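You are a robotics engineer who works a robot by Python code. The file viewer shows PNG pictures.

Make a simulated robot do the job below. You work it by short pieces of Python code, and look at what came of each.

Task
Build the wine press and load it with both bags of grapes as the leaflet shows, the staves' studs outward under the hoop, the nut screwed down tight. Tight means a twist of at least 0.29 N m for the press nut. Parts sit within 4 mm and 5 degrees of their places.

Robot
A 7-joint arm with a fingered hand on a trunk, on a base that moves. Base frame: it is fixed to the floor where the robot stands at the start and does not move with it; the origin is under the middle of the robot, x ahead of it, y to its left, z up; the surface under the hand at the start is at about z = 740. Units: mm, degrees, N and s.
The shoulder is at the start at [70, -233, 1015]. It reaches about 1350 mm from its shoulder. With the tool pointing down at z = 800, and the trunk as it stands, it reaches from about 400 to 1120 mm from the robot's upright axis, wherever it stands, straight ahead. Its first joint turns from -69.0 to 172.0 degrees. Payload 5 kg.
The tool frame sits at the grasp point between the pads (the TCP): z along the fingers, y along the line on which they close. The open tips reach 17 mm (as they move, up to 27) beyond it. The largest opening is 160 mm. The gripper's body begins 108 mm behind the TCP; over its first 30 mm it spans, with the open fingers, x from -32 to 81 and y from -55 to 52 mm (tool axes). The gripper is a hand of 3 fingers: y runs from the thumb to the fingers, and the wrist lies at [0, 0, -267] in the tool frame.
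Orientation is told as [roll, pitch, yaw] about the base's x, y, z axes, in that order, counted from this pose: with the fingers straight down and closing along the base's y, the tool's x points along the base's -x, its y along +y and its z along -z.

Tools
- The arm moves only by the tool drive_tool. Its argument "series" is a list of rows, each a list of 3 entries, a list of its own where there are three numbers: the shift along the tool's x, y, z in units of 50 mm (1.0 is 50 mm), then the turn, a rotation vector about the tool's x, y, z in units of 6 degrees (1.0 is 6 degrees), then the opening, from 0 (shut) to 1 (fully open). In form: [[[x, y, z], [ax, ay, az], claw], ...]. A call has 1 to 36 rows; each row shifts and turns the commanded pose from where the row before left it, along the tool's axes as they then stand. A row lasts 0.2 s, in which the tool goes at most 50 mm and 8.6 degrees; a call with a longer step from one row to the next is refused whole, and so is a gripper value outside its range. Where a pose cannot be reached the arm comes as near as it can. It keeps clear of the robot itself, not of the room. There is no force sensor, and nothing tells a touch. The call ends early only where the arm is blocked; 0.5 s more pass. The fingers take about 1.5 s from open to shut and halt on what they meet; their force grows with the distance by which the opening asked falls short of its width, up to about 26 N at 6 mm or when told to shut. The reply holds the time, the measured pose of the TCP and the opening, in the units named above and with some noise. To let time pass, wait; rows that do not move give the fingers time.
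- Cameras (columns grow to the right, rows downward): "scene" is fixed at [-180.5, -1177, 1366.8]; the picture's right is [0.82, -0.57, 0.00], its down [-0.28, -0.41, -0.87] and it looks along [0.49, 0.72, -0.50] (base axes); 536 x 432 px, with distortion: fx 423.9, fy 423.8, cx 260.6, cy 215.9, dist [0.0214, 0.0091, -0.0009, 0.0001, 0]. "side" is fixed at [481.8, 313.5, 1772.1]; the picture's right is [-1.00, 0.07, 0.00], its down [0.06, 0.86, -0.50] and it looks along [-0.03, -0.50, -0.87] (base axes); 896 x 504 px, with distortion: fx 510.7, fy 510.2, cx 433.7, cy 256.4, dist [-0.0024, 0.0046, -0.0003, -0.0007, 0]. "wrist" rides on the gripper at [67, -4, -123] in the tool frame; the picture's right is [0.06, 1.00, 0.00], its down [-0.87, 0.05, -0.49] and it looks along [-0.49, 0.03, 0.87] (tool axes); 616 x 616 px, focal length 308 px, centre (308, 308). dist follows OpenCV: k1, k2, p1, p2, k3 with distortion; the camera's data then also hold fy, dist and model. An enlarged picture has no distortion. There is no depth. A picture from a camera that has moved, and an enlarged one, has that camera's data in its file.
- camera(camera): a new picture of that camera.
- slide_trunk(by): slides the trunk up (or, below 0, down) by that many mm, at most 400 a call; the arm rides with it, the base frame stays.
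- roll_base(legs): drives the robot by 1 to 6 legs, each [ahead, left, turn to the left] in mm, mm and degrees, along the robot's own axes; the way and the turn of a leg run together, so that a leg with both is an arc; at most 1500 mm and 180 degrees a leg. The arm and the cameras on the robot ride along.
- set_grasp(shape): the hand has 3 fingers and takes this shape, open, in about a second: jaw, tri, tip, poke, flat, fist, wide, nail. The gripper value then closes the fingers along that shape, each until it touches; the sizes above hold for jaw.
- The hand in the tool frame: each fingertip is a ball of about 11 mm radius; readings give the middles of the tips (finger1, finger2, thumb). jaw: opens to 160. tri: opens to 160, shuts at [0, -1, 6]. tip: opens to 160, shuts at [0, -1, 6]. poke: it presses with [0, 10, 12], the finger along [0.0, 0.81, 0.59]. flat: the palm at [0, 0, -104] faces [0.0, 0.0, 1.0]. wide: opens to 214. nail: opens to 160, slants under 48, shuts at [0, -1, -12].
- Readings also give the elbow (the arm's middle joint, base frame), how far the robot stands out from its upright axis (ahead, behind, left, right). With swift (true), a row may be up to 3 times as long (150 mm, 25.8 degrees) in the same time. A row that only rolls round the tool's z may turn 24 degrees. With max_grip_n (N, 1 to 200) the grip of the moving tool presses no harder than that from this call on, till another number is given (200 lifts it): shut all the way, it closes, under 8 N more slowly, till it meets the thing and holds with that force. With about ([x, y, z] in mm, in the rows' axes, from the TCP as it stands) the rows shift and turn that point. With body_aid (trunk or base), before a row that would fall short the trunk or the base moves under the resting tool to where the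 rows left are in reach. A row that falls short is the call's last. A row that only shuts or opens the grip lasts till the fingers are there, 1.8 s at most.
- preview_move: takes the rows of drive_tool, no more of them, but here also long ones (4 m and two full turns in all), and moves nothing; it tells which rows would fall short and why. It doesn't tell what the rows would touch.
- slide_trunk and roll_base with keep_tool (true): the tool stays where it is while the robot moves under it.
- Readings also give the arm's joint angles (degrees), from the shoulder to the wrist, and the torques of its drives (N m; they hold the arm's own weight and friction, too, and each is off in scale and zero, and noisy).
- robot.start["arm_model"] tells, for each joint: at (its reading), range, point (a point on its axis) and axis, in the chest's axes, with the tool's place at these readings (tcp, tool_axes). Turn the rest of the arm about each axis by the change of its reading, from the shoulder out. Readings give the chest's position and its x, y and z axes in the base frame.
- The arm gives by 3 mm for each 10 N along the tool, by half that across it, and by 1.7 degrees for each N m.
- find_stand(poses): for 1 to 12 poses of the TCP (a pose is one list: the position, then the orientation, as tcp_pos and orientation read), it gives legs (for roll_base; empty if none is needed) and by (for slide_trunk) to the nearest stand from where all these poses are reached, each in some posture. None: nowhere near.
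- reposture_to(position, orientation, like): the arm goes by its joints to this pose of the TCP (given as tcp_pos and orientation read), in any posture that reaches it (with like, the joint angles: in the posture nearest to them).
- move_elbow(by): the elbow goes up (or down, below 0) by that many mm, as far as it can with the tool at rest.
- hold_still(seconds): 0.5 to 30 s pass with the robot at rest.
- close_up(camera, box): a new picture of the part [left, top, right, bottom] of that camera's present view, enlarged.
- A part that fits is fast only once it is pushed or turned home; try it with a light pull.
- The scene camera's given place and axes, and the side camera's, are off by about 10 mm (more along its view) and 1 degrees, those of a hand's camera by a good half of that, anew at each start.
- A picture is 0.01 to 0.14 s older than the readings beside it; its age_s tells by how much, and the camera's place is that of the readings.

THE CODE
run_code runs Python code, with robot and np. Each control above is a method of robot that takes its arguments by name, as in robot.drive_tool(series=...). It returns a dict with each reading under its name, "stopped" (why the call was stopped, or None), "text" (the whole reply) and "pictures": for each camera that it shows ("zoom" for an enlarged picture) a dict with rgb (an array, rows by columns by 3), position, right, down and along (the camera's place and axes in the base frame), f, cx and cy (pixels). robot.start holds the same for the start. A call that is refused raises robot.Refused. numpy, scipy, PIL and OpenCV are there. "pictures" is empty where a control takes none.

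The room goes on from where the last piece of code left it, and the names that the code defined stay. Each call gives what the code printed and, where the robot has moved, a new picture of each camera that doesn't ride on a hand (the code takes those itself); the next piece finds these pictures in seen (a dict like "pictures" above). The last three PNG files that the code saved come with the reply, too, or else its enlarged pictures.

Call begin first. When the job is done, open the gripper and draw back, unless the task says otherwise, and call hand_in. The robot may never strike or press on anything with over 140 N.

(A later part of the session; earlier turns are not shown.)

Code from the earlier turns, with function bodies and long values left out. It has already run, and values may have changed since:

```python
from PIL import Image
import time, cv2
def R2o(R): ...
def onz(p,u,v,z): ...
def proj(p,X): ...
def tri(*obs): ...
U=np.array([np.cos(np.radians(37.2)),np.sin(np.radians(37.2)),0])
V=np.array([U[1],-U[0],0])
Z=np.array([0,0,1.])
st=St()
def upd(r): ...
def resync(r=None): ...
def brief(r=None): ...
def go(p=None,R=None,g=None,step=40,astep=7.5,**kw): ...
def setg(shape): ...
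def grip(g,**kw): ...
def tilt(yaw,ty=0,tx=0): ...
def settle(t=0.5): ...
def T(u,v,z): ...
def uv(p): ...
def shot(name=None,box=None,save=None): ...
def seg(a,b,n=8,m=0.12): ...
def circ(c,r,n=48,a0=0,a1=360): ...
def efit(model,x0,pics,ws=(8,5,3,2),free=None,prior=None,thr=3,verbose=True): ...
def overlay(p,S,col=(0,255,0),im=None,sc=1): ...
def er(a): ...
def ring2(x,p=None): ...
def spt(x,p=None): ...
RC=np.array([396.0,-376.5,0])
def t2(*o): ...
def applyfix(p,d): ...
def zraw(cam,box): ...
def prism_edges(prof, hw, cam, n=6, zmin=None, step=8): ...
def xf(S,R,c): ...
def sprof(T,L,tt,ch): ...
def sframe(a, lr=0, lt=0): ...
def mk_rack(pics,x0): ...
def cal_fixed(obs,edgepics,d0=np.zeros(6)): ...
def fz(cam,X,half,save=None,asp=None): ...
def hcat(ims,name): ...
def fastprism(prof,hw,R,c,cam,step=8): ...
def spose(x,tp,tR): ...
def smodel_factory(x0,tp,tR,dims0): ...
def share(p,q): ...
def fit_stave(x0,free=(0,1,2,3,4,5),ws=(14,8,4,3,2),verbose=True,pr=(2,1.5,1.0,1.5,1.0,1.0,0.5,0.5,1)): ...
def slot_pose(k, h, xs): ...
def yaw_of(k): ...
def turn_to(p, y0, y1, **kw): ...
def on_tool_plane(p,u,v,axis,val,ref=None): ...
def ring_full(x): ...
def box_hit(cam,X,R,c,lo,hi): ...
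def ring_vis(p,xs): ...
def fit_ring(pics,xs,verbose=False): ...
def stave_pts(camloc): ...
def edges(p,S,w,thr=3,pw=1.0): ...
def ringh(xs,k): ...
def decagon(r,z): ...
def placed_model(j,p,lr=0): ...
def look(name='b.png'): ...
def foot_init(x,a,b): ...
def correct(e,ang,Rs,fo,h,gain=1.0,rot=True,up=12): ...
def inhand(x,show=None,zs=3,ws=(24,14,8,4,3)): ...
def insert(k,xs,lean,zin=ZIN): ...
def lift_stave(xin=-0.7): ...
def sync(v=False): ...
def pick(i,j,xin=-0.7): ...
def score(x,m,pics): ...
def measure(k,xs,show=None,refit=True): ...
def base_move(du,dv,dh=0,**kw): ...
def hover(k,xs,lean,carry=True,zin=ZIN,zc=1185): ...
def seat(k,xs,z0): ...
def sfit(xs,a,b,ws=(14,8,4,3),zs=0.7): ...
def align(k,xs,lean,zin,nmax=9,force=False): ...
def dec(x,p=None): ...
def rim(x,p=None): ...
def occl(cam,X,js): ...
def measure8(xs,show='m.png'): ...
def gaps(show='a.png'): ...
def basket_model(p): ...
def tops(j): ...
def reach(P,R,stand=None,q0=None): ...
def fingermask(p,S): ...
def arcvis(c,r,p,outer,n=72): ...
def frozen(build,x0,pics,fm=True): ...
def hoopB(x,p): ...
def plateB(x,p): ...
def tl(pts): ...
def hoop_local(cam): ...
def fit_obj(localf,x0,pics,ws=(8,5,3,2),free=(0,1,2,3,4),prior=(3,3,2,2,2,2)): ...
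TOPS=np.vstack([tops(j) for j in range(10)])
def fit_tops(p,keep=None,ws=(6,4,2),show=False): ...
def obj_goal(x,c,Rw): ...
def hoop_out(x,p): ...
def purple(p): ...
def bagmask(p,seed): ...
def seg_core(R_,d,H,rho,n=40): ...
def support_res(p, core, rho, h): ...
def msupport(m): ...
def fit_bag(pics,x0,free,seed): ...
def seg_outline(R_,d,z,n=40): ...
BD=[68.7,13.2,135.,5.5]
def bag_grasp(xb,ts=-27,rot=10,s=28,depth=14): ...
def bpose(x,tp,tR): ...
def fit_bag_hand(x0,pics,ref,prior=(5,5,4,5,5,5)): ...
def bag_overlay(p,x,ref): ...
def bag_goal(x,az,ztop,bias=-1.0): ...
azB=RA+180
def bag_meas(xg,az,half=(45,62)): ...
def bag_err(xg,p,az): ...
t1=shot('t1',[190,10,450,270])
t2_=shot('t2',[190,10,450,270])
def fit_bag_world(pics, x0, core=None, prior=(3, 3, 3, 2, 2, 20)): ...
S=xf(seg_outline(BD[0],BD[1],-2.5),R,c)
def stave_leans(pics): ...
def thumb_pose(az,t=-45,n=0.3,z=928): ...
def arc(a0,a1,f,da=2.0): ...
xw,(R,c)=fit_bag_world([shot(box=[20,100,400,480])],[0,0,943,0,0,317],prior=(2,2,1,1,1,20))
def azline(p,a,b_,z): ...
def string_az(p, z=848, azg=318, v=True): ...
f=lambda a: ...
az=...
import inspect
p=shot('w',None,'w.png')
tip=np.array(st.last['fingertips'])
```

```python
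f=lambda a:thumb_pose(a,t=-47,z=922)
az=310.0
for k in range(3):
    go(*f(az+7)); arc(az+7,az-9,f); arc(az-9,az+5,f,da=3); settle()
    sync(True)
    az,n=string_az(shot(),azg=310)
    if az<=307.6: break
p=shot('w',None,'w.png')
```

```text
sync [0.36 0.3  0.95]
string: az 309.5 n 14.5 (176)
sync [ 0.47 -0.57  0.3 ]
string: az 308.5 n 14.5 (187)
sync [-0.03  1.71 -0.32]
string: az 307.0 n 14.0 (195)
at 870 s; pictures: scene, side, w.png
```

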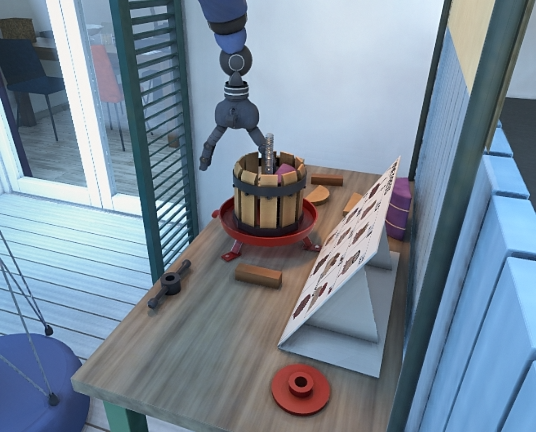

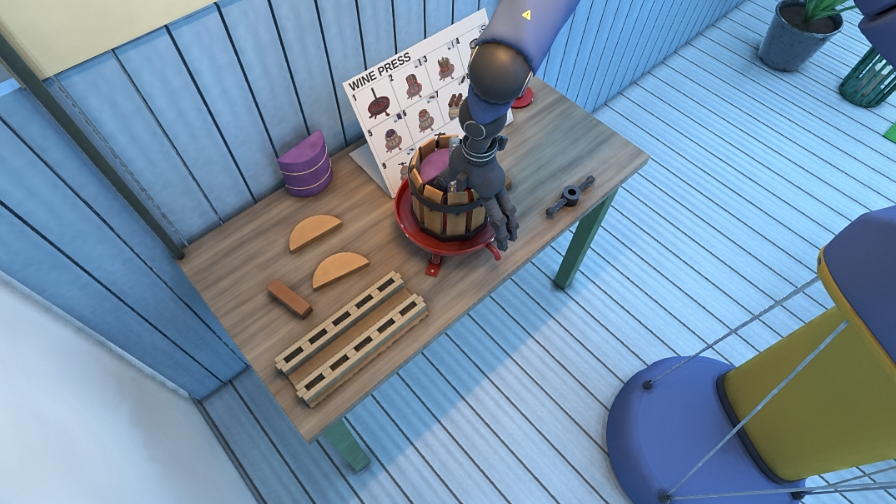

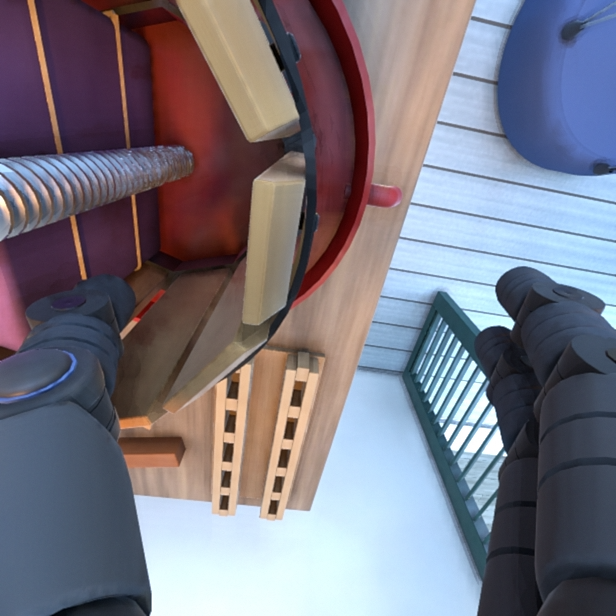

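```python
go(st.p+[0,0,60],step=15); go(np.r_[st.p[:2],1130]); st.yaw=42
def topviews():
    ps=[]
    go(T(150,539,1130),tilt(37));st.yaw=37;settle();ps.append(shot(None,[170,0,470,300]))
    turn_to(T(88,600,1130),37,-53);settle();ps.append(shot(None,[170,0,470,300]))
    return ps
ps=topviews()
Image.fromarray(np.hstack([q['rgb'] for q in ps])).save('a.png')
xb_,_=fit_bag_world(ps,[0,0,944,0,0,307])
stave_leans(ps)
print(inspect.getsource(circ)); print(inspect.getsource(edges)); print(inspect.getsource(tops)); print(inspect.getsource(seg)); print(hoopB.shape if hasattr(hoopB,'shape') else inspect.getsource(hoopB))
```

```text
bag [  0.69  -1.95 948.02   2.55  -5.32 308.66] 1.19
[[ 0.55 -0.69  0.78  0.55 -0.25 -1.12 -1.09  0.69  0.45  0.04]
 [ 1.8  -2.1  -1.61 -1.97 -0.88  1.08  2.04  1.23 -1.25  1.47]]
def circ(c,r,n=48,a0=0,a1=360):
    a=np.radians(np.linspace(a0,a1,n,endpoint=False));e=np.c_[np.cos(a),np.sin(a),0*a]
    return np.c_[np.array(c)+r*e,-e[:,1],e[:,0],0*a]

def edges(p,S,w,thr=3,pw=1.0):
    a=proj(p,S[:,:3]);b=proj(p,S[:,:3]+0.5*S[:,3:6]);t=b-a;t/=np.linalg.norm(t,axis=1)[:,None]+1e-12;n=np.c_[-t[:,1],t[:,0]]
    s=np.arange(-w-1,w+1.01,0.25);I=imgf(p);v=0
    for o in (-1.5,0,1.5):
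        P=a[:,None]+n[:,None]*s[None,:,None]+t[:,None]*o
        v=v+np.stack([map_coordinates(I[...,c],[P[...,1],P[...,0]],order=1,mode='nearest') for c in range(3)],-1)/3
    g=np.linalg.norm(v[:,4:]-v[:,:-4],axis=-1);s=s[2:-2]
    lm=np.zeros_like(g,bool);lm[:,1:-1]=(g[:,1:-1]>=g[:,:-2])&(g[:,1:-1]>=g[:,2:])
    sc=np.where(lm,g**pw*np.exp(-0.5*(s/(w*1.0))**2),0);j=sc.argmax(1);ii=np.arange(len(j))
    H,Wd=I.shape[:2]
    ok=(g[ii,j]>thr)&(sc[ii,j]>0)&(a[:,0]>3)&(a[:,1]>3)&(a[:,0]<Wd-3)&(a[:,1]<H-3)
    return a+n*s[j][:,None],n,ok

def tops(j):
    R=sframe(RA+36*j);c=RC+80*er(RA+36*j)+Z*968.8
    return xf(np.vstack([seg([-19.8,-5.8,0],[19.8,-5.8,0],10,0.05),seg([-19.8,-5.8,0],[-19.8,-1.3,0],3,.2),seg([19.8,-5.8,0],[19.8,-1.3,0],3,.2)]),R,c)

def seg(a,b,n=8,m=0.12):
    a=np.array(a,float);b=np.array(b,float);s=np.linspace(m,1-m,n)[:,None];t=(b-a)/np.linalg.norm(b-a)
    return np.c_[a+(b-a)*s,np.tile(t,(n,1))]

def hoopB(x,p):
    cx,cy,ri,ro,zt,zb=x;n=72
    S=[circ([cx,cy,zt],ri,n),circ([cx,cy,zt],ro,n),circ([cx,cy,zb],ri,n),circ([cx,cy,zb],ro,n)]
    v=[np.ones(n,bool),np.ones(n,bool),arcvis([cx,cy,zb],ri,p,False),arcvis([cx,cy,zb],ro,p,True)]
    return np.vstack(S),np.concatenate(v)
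at 879 s; pictures: scene, side, a.png
```

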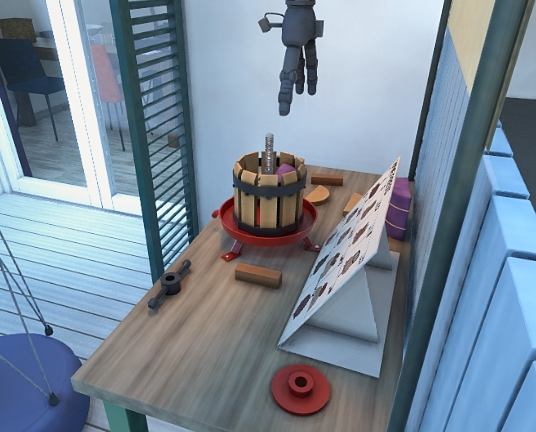

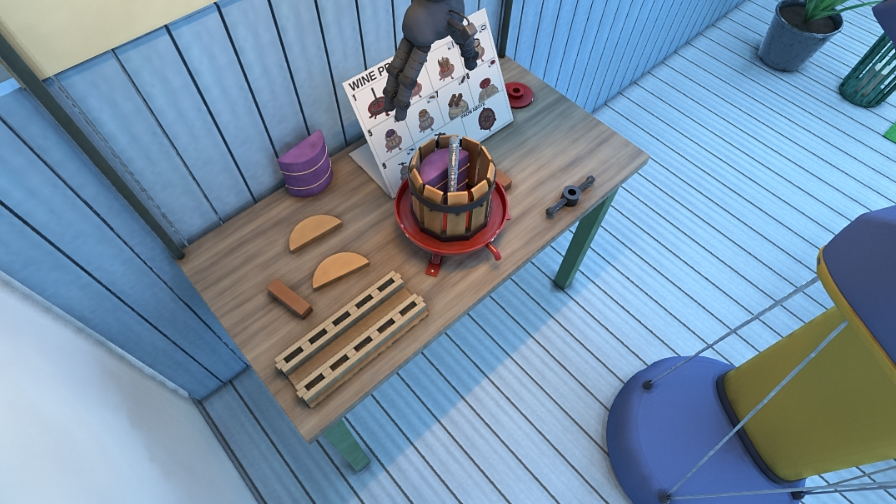

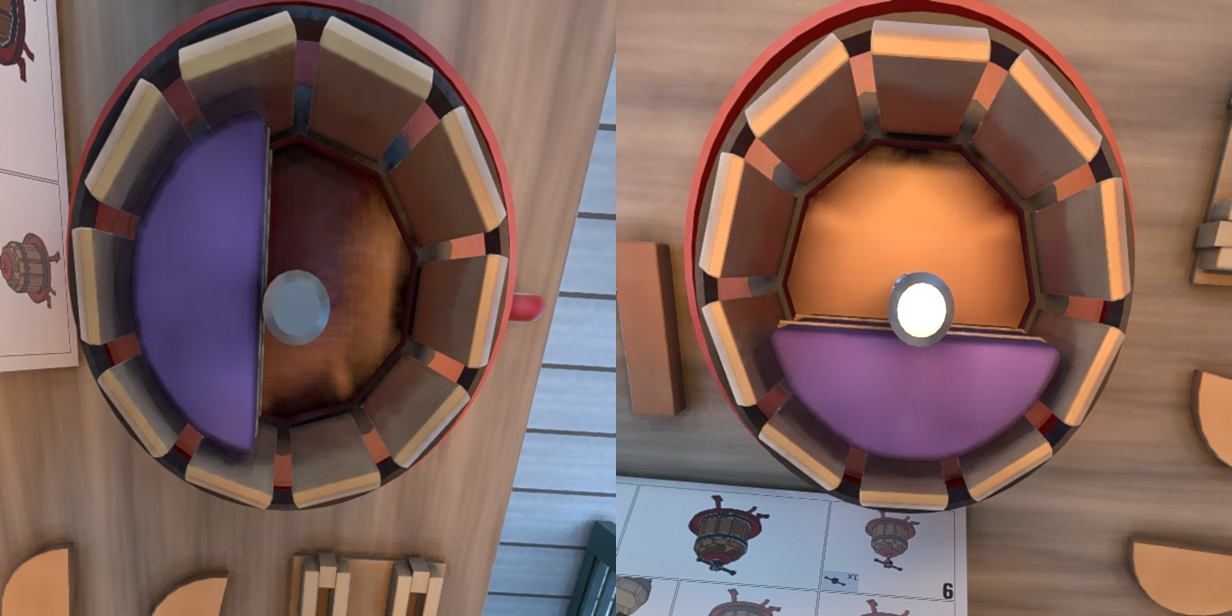

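```python
print(BD)
for q in ps: string_az(q,z=848,azg=308)
def draw(p,polys,col=(0,255,0),im=None,sc=2):
    import cv2
    im=cv2.resize(p['rgb'],None,fx=sc,fy=sc,interpolation=cv2.INTER_CUBIC) if im is None else im
    for P in polys:
        q=(proj(p,np.array(P)[:,:3])+0.5)*sc-0.5
        cv2.polylines(im,[np.round(q*16).astype(np.int32)],False,col,1,cv2.LINE_AA,4)
    return im
def segpoly(az,z,R=68.7,d=13.2,c=None):
    a=np.arccos(d/R);th=np.linspace(-a,a,40);P=np.c_[R*np.sin(th),R*np.cos(th),0*th];P=np.vstack([P,P[:1]])
    return P@sframe(az).T+(RC if c is None else c)*[1,1,0]+Z*z
ims=[draw(q,[segpoly(307.05,939),circ(RC+Z*944.8,93,73,0,365)]) for q in ps]
Image.fromarray(ims[0]).save('a.png');Image.fromarray(ims[1]).save('b.png')
```

```text
[68.7, 13.2, 135.0, 5.5]
string: az 310.0 n 12.0 (89)
string: az 300.0 n 6.0 (227)
at 879 s; pictures: a.png, b.png
```

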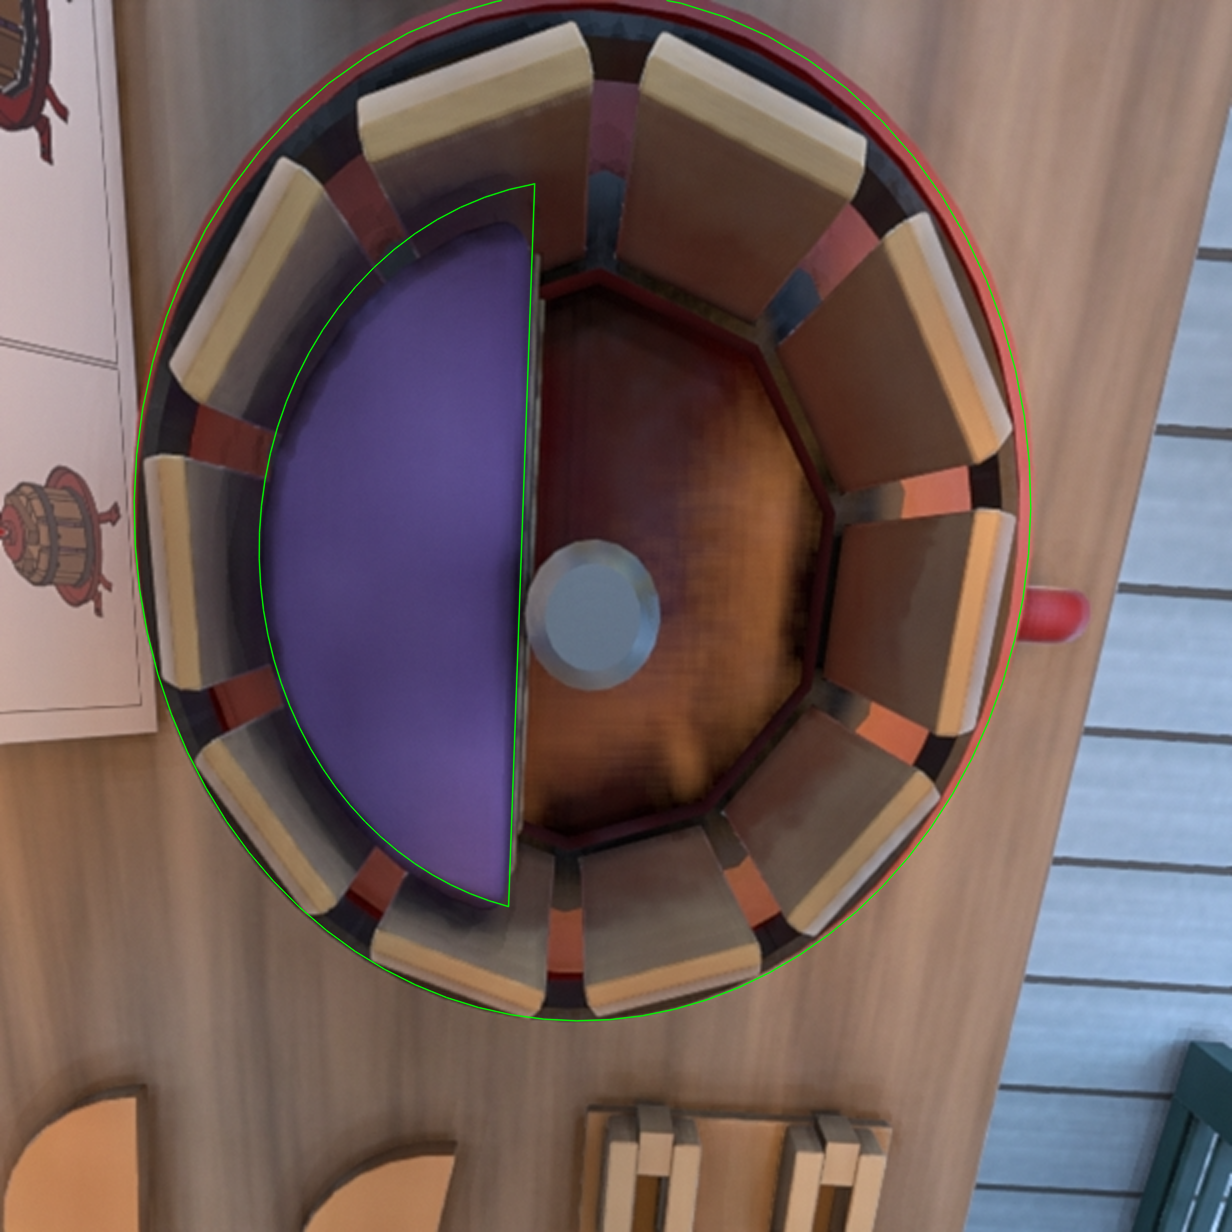

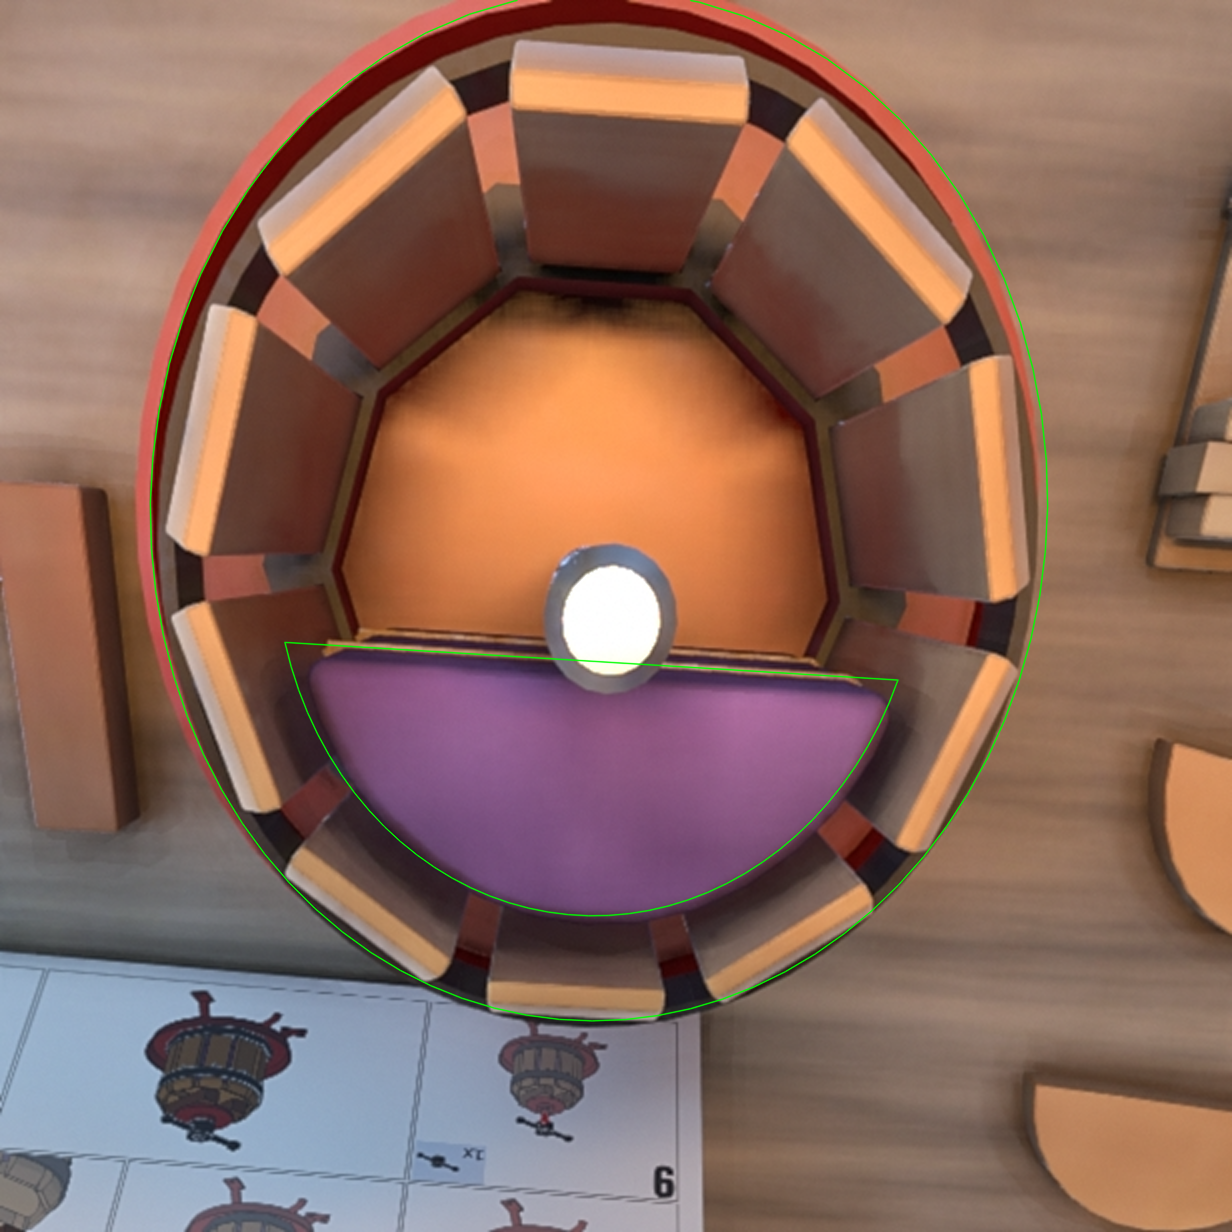

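```python
turn_to(T(60,520,1180),-53,20); st.yaw=20
base_move(173,72,9)
upd(robot.slide_trunk(by=-90)) if False else None
brief(); print(uv(st.p))
for yaw in (37,127,-53,-143,217):
    for P in (T(280,830,870),T(280,780,1100),T(88,510,1190),T(88,510,990)):
        L=st.last
        print(yaw,uv(P).round(),P[2],reach(P,tilt(yaw),stand=(L['chest position'][0],L['chest position'][1],L['robot x, y, heading'][2],1280),q0=np.r_[L['joint angles'][:6],45-yaw]))
```

```text
None [-191.1, 124.9, 20.0] [ -76.7  -215.03    0.  ]
t 883.8 pos [ 602.5 -213.6 1181.4] ori [-0.2 -0.2 28.6] open 158.2 q [-17.7 127.9  11.7 108.9 -67.7  29.7  26.5] stopped None
[ 351.73  534.05 1181.52]
37 [280. 830. 870.] 870.0 (array([-47., 121.,   0.,  75., -43.,  32.,  -4.]), 19, 1, np.float64(0.0), array([ 345., -443., 1456.]))
37 [ 280.  780. 1100.] 1100.0 (array([-23., 129.,  -8.,  83., -58.,  40.,  -7.]), 18, 2, np.float64(0.0), array([ 267., -429., 1590.]))
37 [  88.  510. 1190.] 1190.0 (array([ 24., 135., -26., 127., -67.,  35.,   8.]), 12, 2, np.float64(0.0), array([ -25., -501., 1649.]))
37 [ 88. 510. 990.] 990.0 (array([ 17., 124., -38., 132., -56.,  13.,  12.]), 12, 4, np.float64(0.0), array([  64., -547., 1570.]))
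127 [280. 830. 870.] 870.0 (array([-47., 122.,  -2.,  75., -41.,  33., -92.]), 19, 1, np.float64(0.0), array([ 348., -437., 1462.]))
127 [ 280.  780. 1100.] 1100.0 (array([-23., 130.,  -9.,  83., -56.,  40., -96.]), 17, 2, np.float64(0.0), array([ 268., -424., 1595.]))
127 [  88.  510. 1190.] 1190.0 (array([ 24., 135., -26., 128., -67.,  35., -82.]), 12, 2, np.float64(0.0), array([ -25., -501., 1650.]))
127 [ 88. 510. 990.] 990.0 (array([ 17., 124., -38., 132., -56.,  13., -78.]), 12, 4, np.float64(0.0), array([  64., -546., 1571.]))
-53 [280. 830. 870.] 870.0 (array([-47., 121.,   1.,  75., -45.,  32.,  85.]), 19, 1, np.float64(0.0), array([ 343., -447., 1452.]))
-53 [ 280.  780. 1100.] 1100.0 (array([-23., 129.,  -8.,  83., -58.,  39.,  83.]), 18, 2, np.float64(0.0), array([ 267., -431., 1588.]))
-53 [  88.  510. 1190.] 1190.0 (array([ 24., 135., -26., 127., -67.,  35.,  98.]), 12, 2, np.float64(0.0), array([ -25., -502., 1648.]))
-53 [ 88. 510. 990.] 990.0 (array([ 18., 123., -38., 132., -57.,  13., 102.]), 12, 4, np.float64(0.0), array([  63., -548., 1568.]))
-143 [280. 830. 870.] 870.0 (array([-52., 113.,  20.,  72., -61.,  24., 165.]), 7, 7, np.float64(0.0), array([ 323., -486., 1397.]))
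-143 [ 280.  780. 1100.] 1100.0 (array([-24., 121.,   4.,  80., -72.,  32., 166.]), 6, 7, np.float64(0.0), array([ 264., -470., 1539.]))
-143 [  88.  510. 1190.] 1190.0 (array([ 25., 133., -25., 127., -70.,  34., 188.]), -16, 7, np.float64(0.0), array([ -22., -514., 1634.]))
-143 [ 88. 510. 990.] 990.0 (array([ 22., 120., -39., 132., -61.,  12., 192.]), -20, 7, np.float64(0.0), array([  57., -565., 1540.]))
217 [280. 830. 870.] 870.0 (array([ -53.,  140.,  -30.,   78.,    5.,   40., -152.]), 7, 2, np.float64(0.0), array([ 416., -305., 1511.]))
217 [ 280.  780. 1100.] 1100.0 (array([ -33.,  151.,  -39.,   87.,    2.,   50., -153.]), -4, 2, np.float64(0.0), array([ 321., -255., 1670.]))
217 [  88.  510. 1190.] 1190.0 (array([  23.,  138.,  -27.,  128.,  -63.,   35., -172.]), 0, 7, np.float64(0.0), array([ -27., -484., 1669.]))
217 [ 88. 510. 990.] 990.0 (array([  12.,  127.,  -38.,  132.,  -50.,   14., -167.]), 5, 7, np.float64(0.0), array([  74., -521., 1605.]))
at 884 s; pictures: scene, side
```

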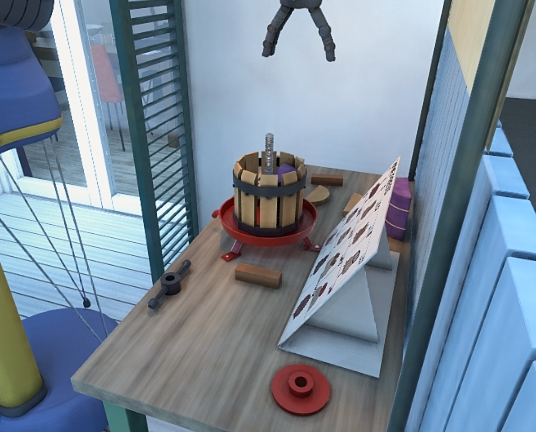

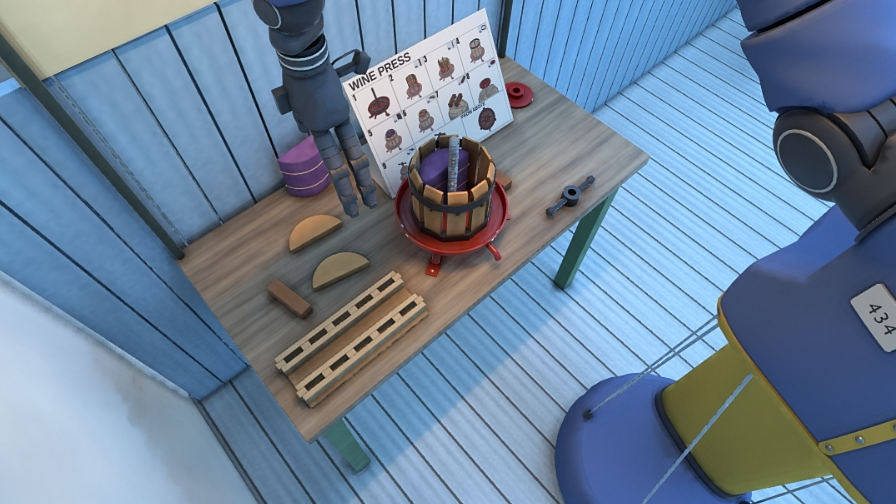

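```python
upd(robot.slide_trunk(by=-50)); resync(); sync()
go(T(330,720,1090),tilt(37)); settle(); a0=shot('a0'); brief()
go(T(310,700,1090),tilt(-53)); settle(); a1=shot('a1'); st.yaw=-53; brief()
hcat([a0['rgb'],a1['rgb']],'a.png')
```

```text
t 887.6 pos [ 698.3 -372.5 1090.2] ori [ 0.  -0.2 37.2] open 158.2 q [-24.2 127.    2.1  88.2 -63.4  33.7  -1.7] stopped None
t 891.8 pos [ 671.7 -368.2 1090.9] ori [ -0.1   0.  -52.8] open 158.2 q [-21.2 122.3   5.9  91.6 -70.3  29.   87.6] stopped None
at 892 s; pictures: scene, side, a.png
```

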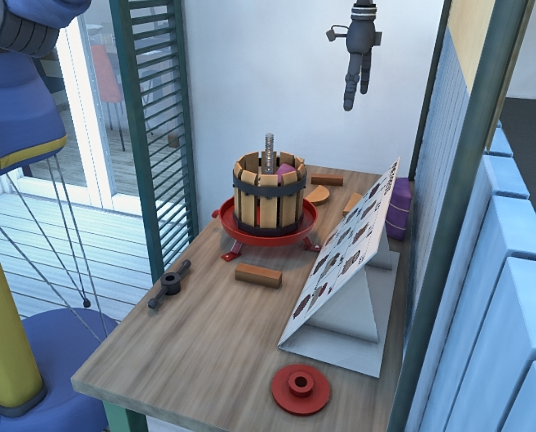

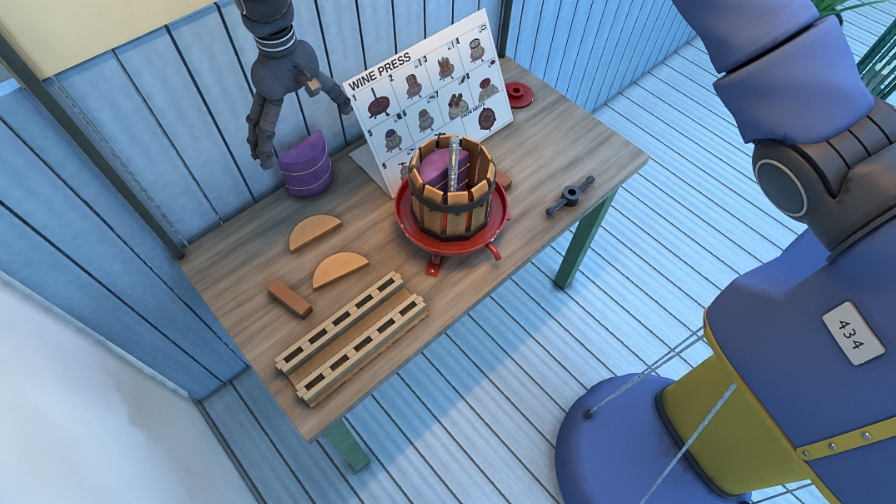

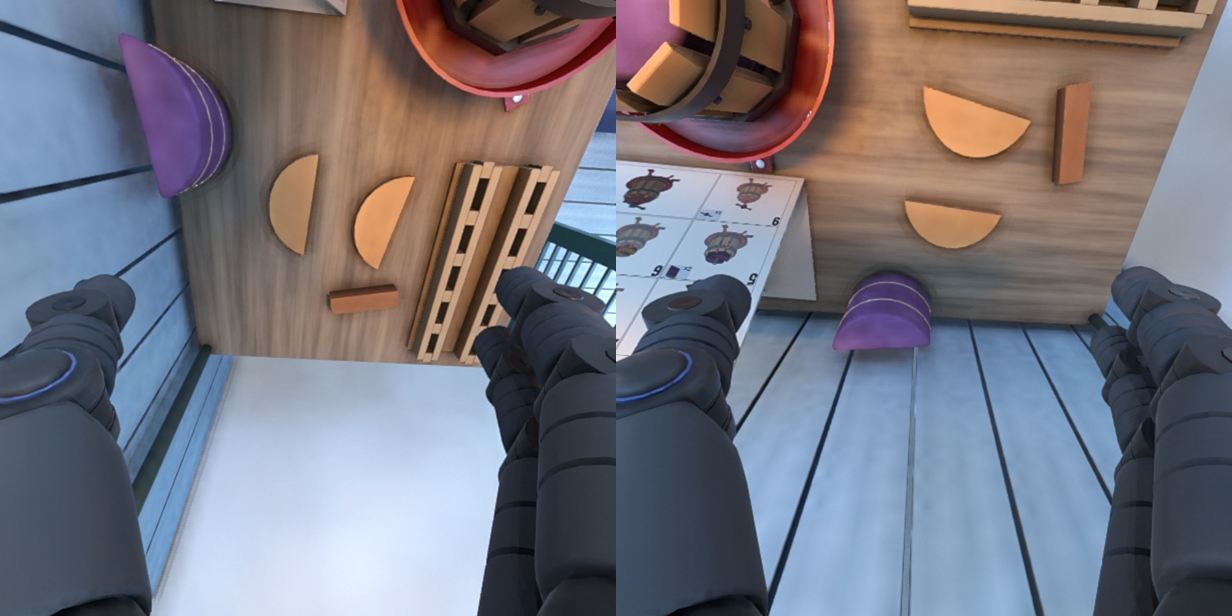

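```python
A1=shot('A1',[190,230,350,390])
B1=shot('B1',[270,60,500,290])
go(T(330,720,1090),tilt(37)); st.yaw=37; settle()
A0=shot('A0',[60,10,280,230]); B0=shot('B0',[245,135,435,325])
As=fz('side',T(280,850,810),45)
xA=fit_bag([A0,A1,As],[*T(280,895,0)[:2],876,122]+list(BD),[0,1,2,3],T(280,850,876))
print('flat centre',uv(xA[:3]+er(xA[3])*13.2))
for px in ((203,340),(181,240),(152,20)): print(uv(onz(a0,px,741)))
for px in ((1090-616,324),(960-616,321),(790-616,311)): print(uv(onz(a1,px,741)))
hcat([A0['rgb'],A1['rgb']],'a.png')
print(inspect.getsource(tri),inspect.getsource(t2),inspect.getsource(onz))
```

```text
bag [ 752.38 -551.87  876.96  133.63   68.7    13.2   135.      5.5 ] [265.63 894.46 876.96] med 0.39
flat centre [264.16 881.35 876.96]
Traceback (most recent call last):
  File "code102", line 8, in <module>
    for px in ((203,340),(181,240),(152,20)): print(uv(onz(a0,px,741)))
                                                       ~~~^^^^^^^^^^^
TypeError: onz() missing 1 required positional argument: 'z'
at 895 s; pictures: scene, side, 1584_zoom.png, 1585_zoom.png, 1586_zoom.png
```

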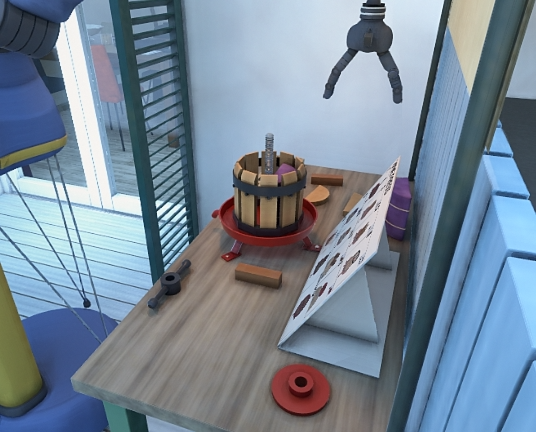

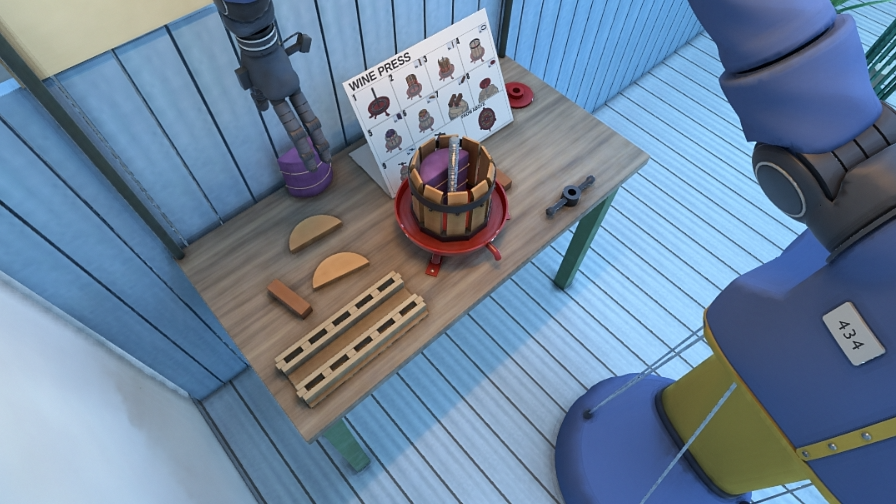

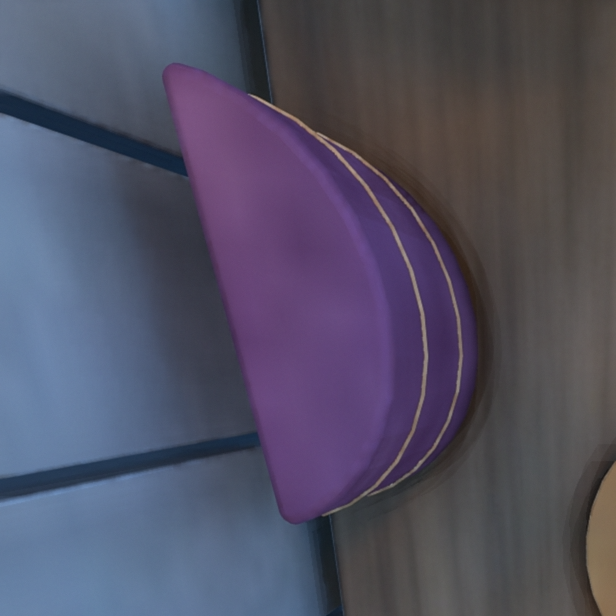

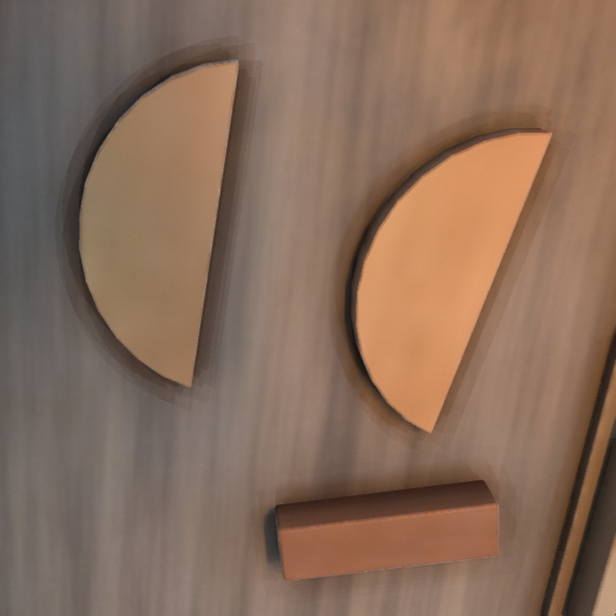

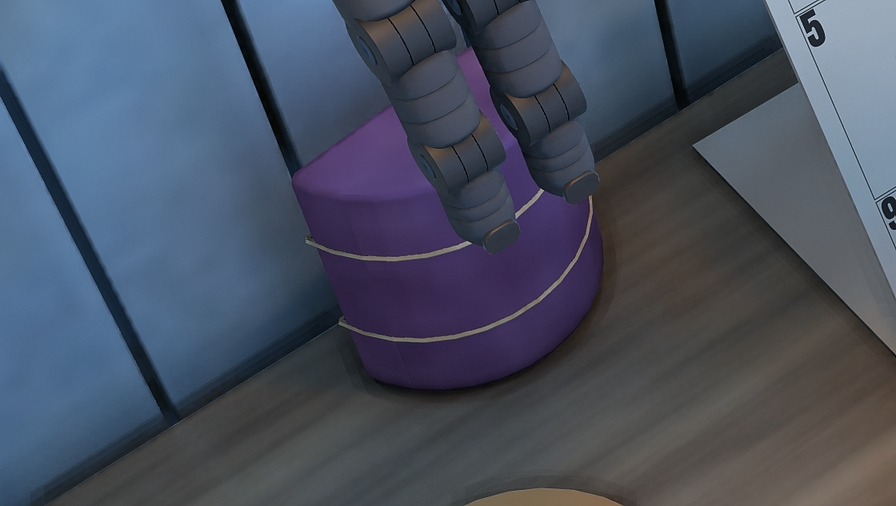

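```python
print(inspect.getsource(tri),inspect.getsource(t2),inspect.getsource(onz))
for px in ((203,340),(181,240),(152,20)): print(uv(onz(a0,*px,741)))
for px in ((1090-616,324),(960-616,321),(790-616,311)): print(uv(onz(a1,*px,741)))
# ortho of wall plane for various V
def wallview(p,v,u0=150,u1=550,z0=700,z1=1100):
    uu,zz=np.meshgrid(np.arange(u0,u1,1.),np.arange(z1,z0,-1.));P=uu[...,None]*U+v*V+zz[...,None]*Z
    m=proj(p,P.reshape(-1,3)).reshape(*uu.shape,2).astype(np.float32);return cv2.remap(p['rgb'],m[...,0],m[...,1],cv2.INTER_CUBIC)
for v in (900,915,930,945):
    o=[]
    for p in (a0,a1):
        w=wallview(p,v).astype(float).sum(2);row=w[270:300].mean(0)
        from scipy.signal import find_peaks
        pk,_=find_peaks(-row,prominence=40);o.append(pk+150)
    print(v,o)
Image.fromarray(np.hstack([wallview(a0,920),wallview(a1,920)])).save('a.png')
```

```text
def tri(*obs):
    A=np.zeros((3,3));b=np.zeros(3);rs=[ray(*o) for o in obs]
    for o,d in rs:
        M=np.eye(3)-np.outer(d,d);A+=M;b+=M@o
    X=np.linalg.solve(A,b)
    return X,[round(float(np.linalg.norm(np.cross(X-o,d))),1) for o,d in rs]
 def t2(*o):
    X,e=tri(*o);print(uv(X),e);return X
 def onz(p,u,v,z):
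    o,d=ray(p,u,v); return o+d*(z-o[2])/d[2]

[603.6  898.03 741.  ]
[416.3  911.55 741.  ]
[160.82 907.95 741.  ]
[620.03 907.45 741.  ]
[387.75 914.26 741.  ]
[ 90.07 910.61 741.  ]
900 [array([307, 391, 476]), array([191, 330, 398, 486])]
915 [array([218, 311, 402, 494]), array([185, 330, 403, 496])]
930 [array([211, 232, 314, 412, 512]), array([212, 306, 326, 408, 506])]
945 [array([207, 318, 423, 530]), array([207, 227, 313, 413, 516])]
at 895 s; pictures: a.png
```

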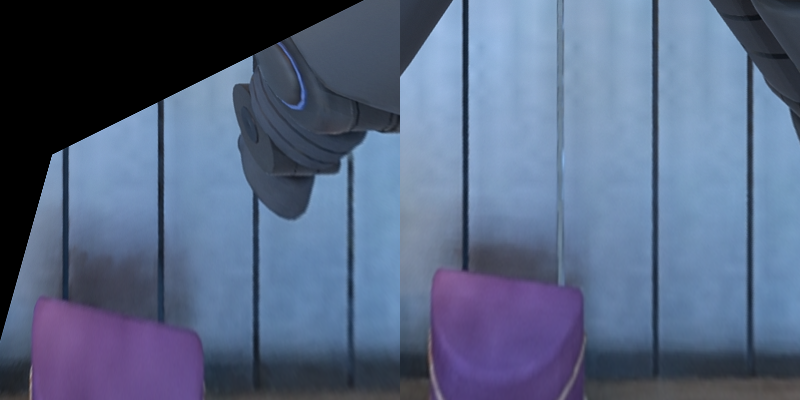

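```python
go(T(330,640,1020),tilt(37)); settle()
ims=[];PROF={}
def prof(name):
    p=fz('scene',st.p+Z*75,62);PROF[name]=(p,st.p.copy(),st.R.copy())
    yy,zz=np.meshgrid(np.arange(-130,130,0.7),np.arange(-330,50,0.7));P=st.p+yy[...,None]*st.R[:,1]+zz[...,None]*st.R[:,2]
    m=proj(p,P.reshape(-1,3)).reshape(*yy.shape,2).astype(np.float32);im=cv2.remap(p['rgb'],m[...,0],m[...,1],cv2.INTER_CUBIC)
    for y in range(-120,121,20): cv2.line(im,(int((y+130)/.7),0),(int((y+130)/.7),im.shape[0]),(255,0,0) if y%100==0 else (0,200,0),1)
    for z in range(-320,41,20): cv2.line(im,(0,int((z+330)/.7)),(im.shape[1],int((z+330)/.7)),(255,0,0) if z%100==0 else (0,200,0),1)
    cv2.putText(im,name,(5,30),0,1,(0,0,0),2);print(name,st.last['fingertips'],st.last['opening']);return im
setg('flat');settle();ims.append(prof('flat'))
grip(0.5);settle();ims.append(prof('flat.5'))
setg('tip');settle();ims.append(prof('tip'))
setg('jaw');grip(0.5);settle();ims.append(prof('jaw.5'))
Image.fromarray(np.hstack(ims)).save('a.png')
```

```text
flat [[14.5, 29.1, 20.0], [-14.9, 29.1, 20.4], [-0.3, 22.4, 4.6]] 0.0
flat.5 [[14.8, 29.4, 20.3], [-14.9, 30.0, 20.3], [0.3, 23.5, 2.7]] 0.0
tip [[14.6, 90.7, 7.5], [-14.9, 90.0, 7.1], [-0.3, -91.2, 5.2]] 160.1
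jaw.5 [[15.7, 50.3, 7.3], [-14.8, 50.8, 6.1], [-0.3, -51.9, 4.6]] 79.3
at 909 s; pictures: scene, side, a.png
```

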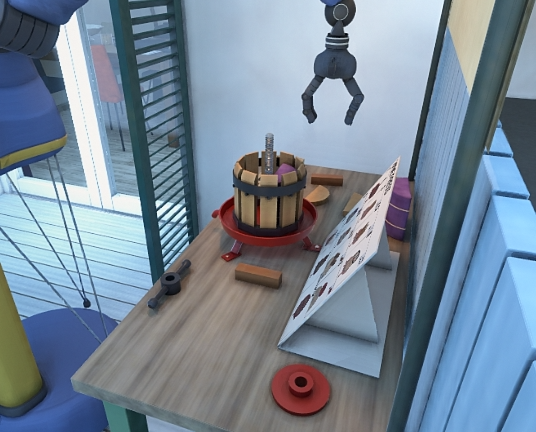

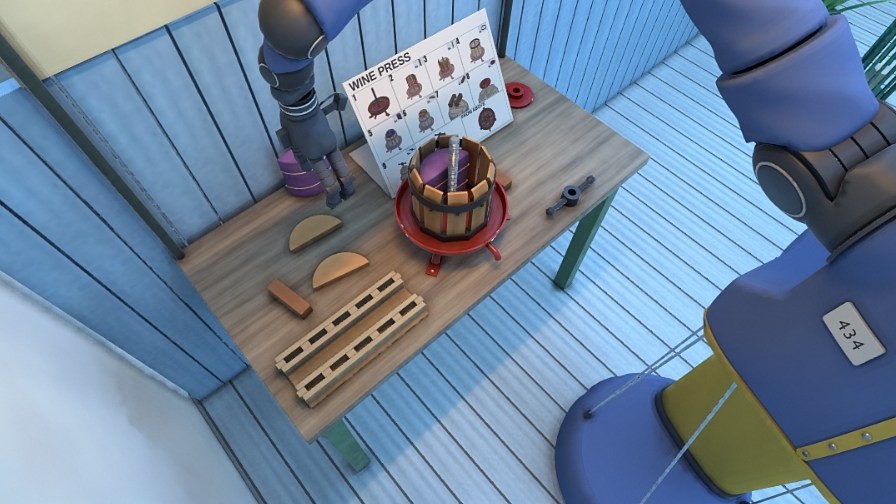

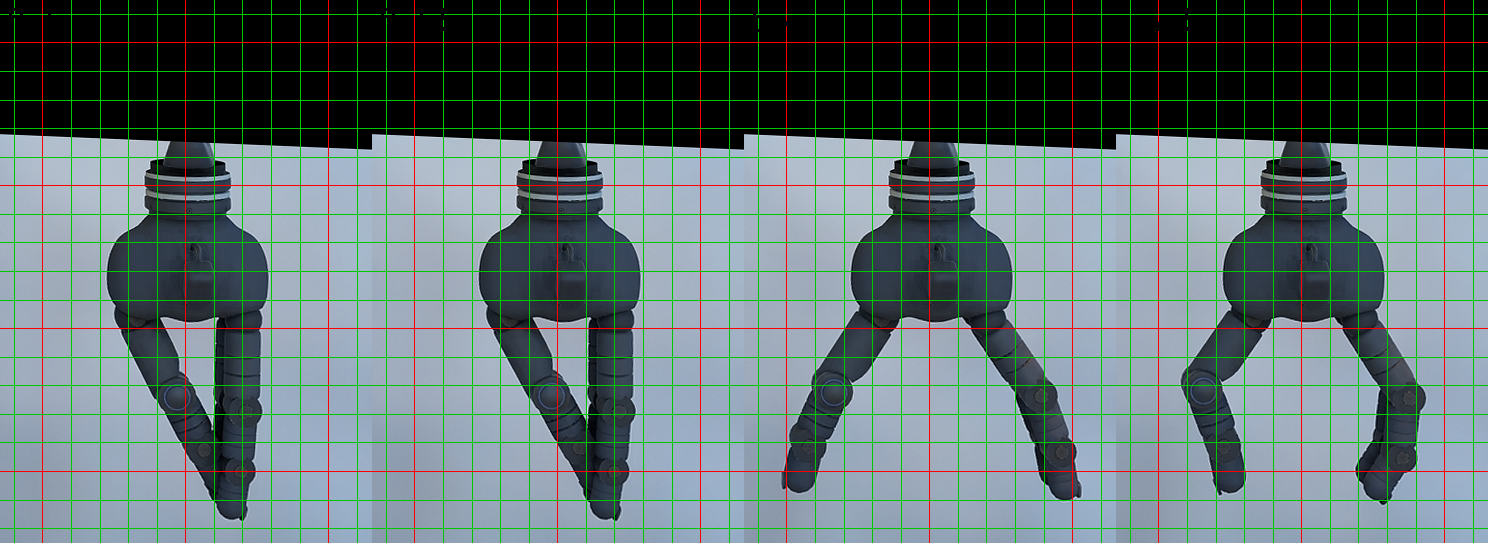

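```python
c1=fz('side',T(176,847,990),25);c2=fz('scene',T(176,847,990),25)
E=np.array([T(176,847,990),T(176,690,741)])
im1=draw(c1,[E],sc=1);im2=draw(c2,[E],sc=1)
hcat([im1,im2],'a.png');print(c1['rgb'].shape,c2['rgb'].shape)
print(uv(onz(a1,806-616,179,741)),uv(onz(a1,817-616,299,741)))
```

```text
(506, 896, 3) (434, 536, 3)
[145.37 693.76 741.  ] [139.59 884.22 741.  ]
at 909 s; pictures: a.png
```

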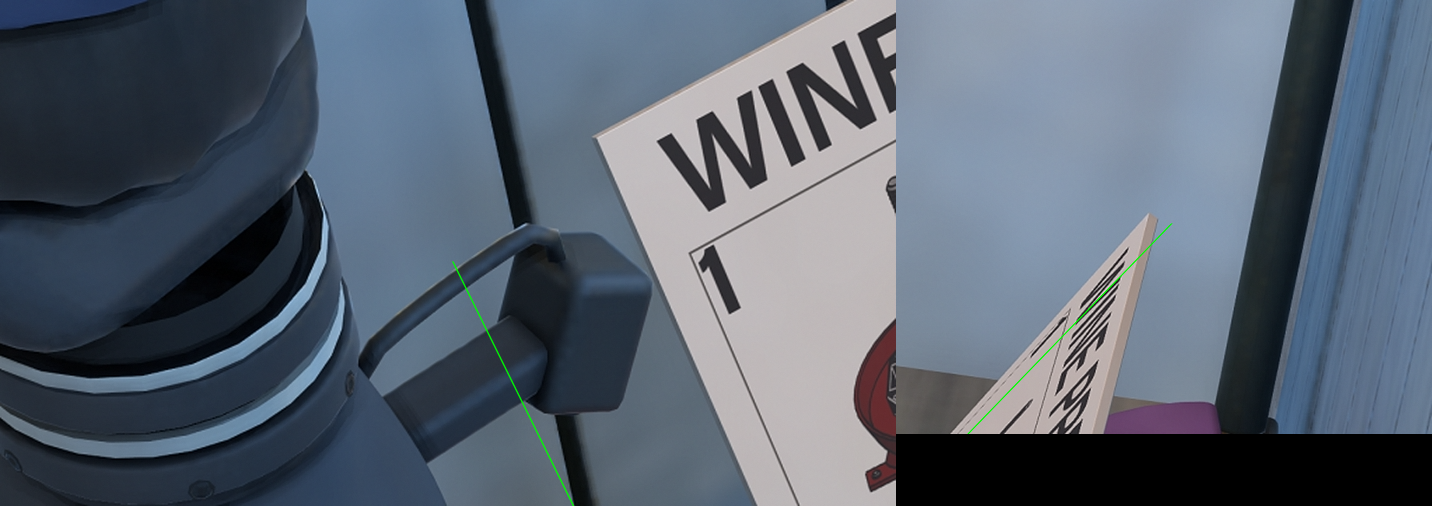

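```python
t2((c1,594,138),(c2,254,213))
Rb=sframe(xA[3]);rot=6;th=22
yawA=xA[3]-90+rot;RA_=tilt(yawA,0,th)
cont=np.r_[xA[:2],877-14]+Rb@[17,13.2,0]
PA=cont+RA_[:,1]*(28.5+11)-er(yawA+90)*11-RA_[:,2]*5
print('tcp',uv(PA))
for nm,q in dict(tip=[0,-47.5,5],knuckle=[0,-69,-56],f1=[15,47.5,6],f2=[-15,47.5,6],cam=[90,0,-120],body=[0,-57,-135]).items():
    X=PA+RA_@q;print(nm,uv(X),(X-np.r_[xA[:2],0])@Rb)
print(reach(PA,RA_))
grip(0.45);go(T(290,780,1000),RA_);go(PA+Z*60,step=25);settle();brief()
w=shot(None,None);c2=fz('scene',PA+Z*60,45);c1=fz('side',PA+Z*40,45)
hcat([w['rgb'],c2['rgb']],'a.png');Image.fromarray(c1['rgb']).save('b.png')
```

```text
[ 139.32  840.83 1005.92] [0.3, 0.3]
tcp [275.13 852.59 852.84]
tip [285.01 897.43 866.  ] [ 18.93  -5.12 866.  ]
knuckle [284.38 894.58 930.61] [ 18.62  -2.22 930.61]
f1 [251.49 815.   829.48] [ -5.16  80.54 829.48]
f2 [280.79 808.55 829.48] [ 24.68  83.68 829.48]
cam [177.57 828.06 964.1 ] [-80.08  75.85 964.1 ]
body [275.62 854.81 999.36] [ 14.36  38.28 999.36]
(array([-40., 113.,   2.,  88., -44.,  -2., -16.]), 26, 1, np.float64(0.0), array([ 291., -501., 1431.]))
t 913.9 pos [ 737.7 -510.1  912.5] ori [-22.    0.1  49.5] open 71.8 q [-31.6 123.5 -12.2  91.2 -37.4   4.9  -8.6] stopped None
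at 914 s; pictures: scene, side, a.png, b.png
```

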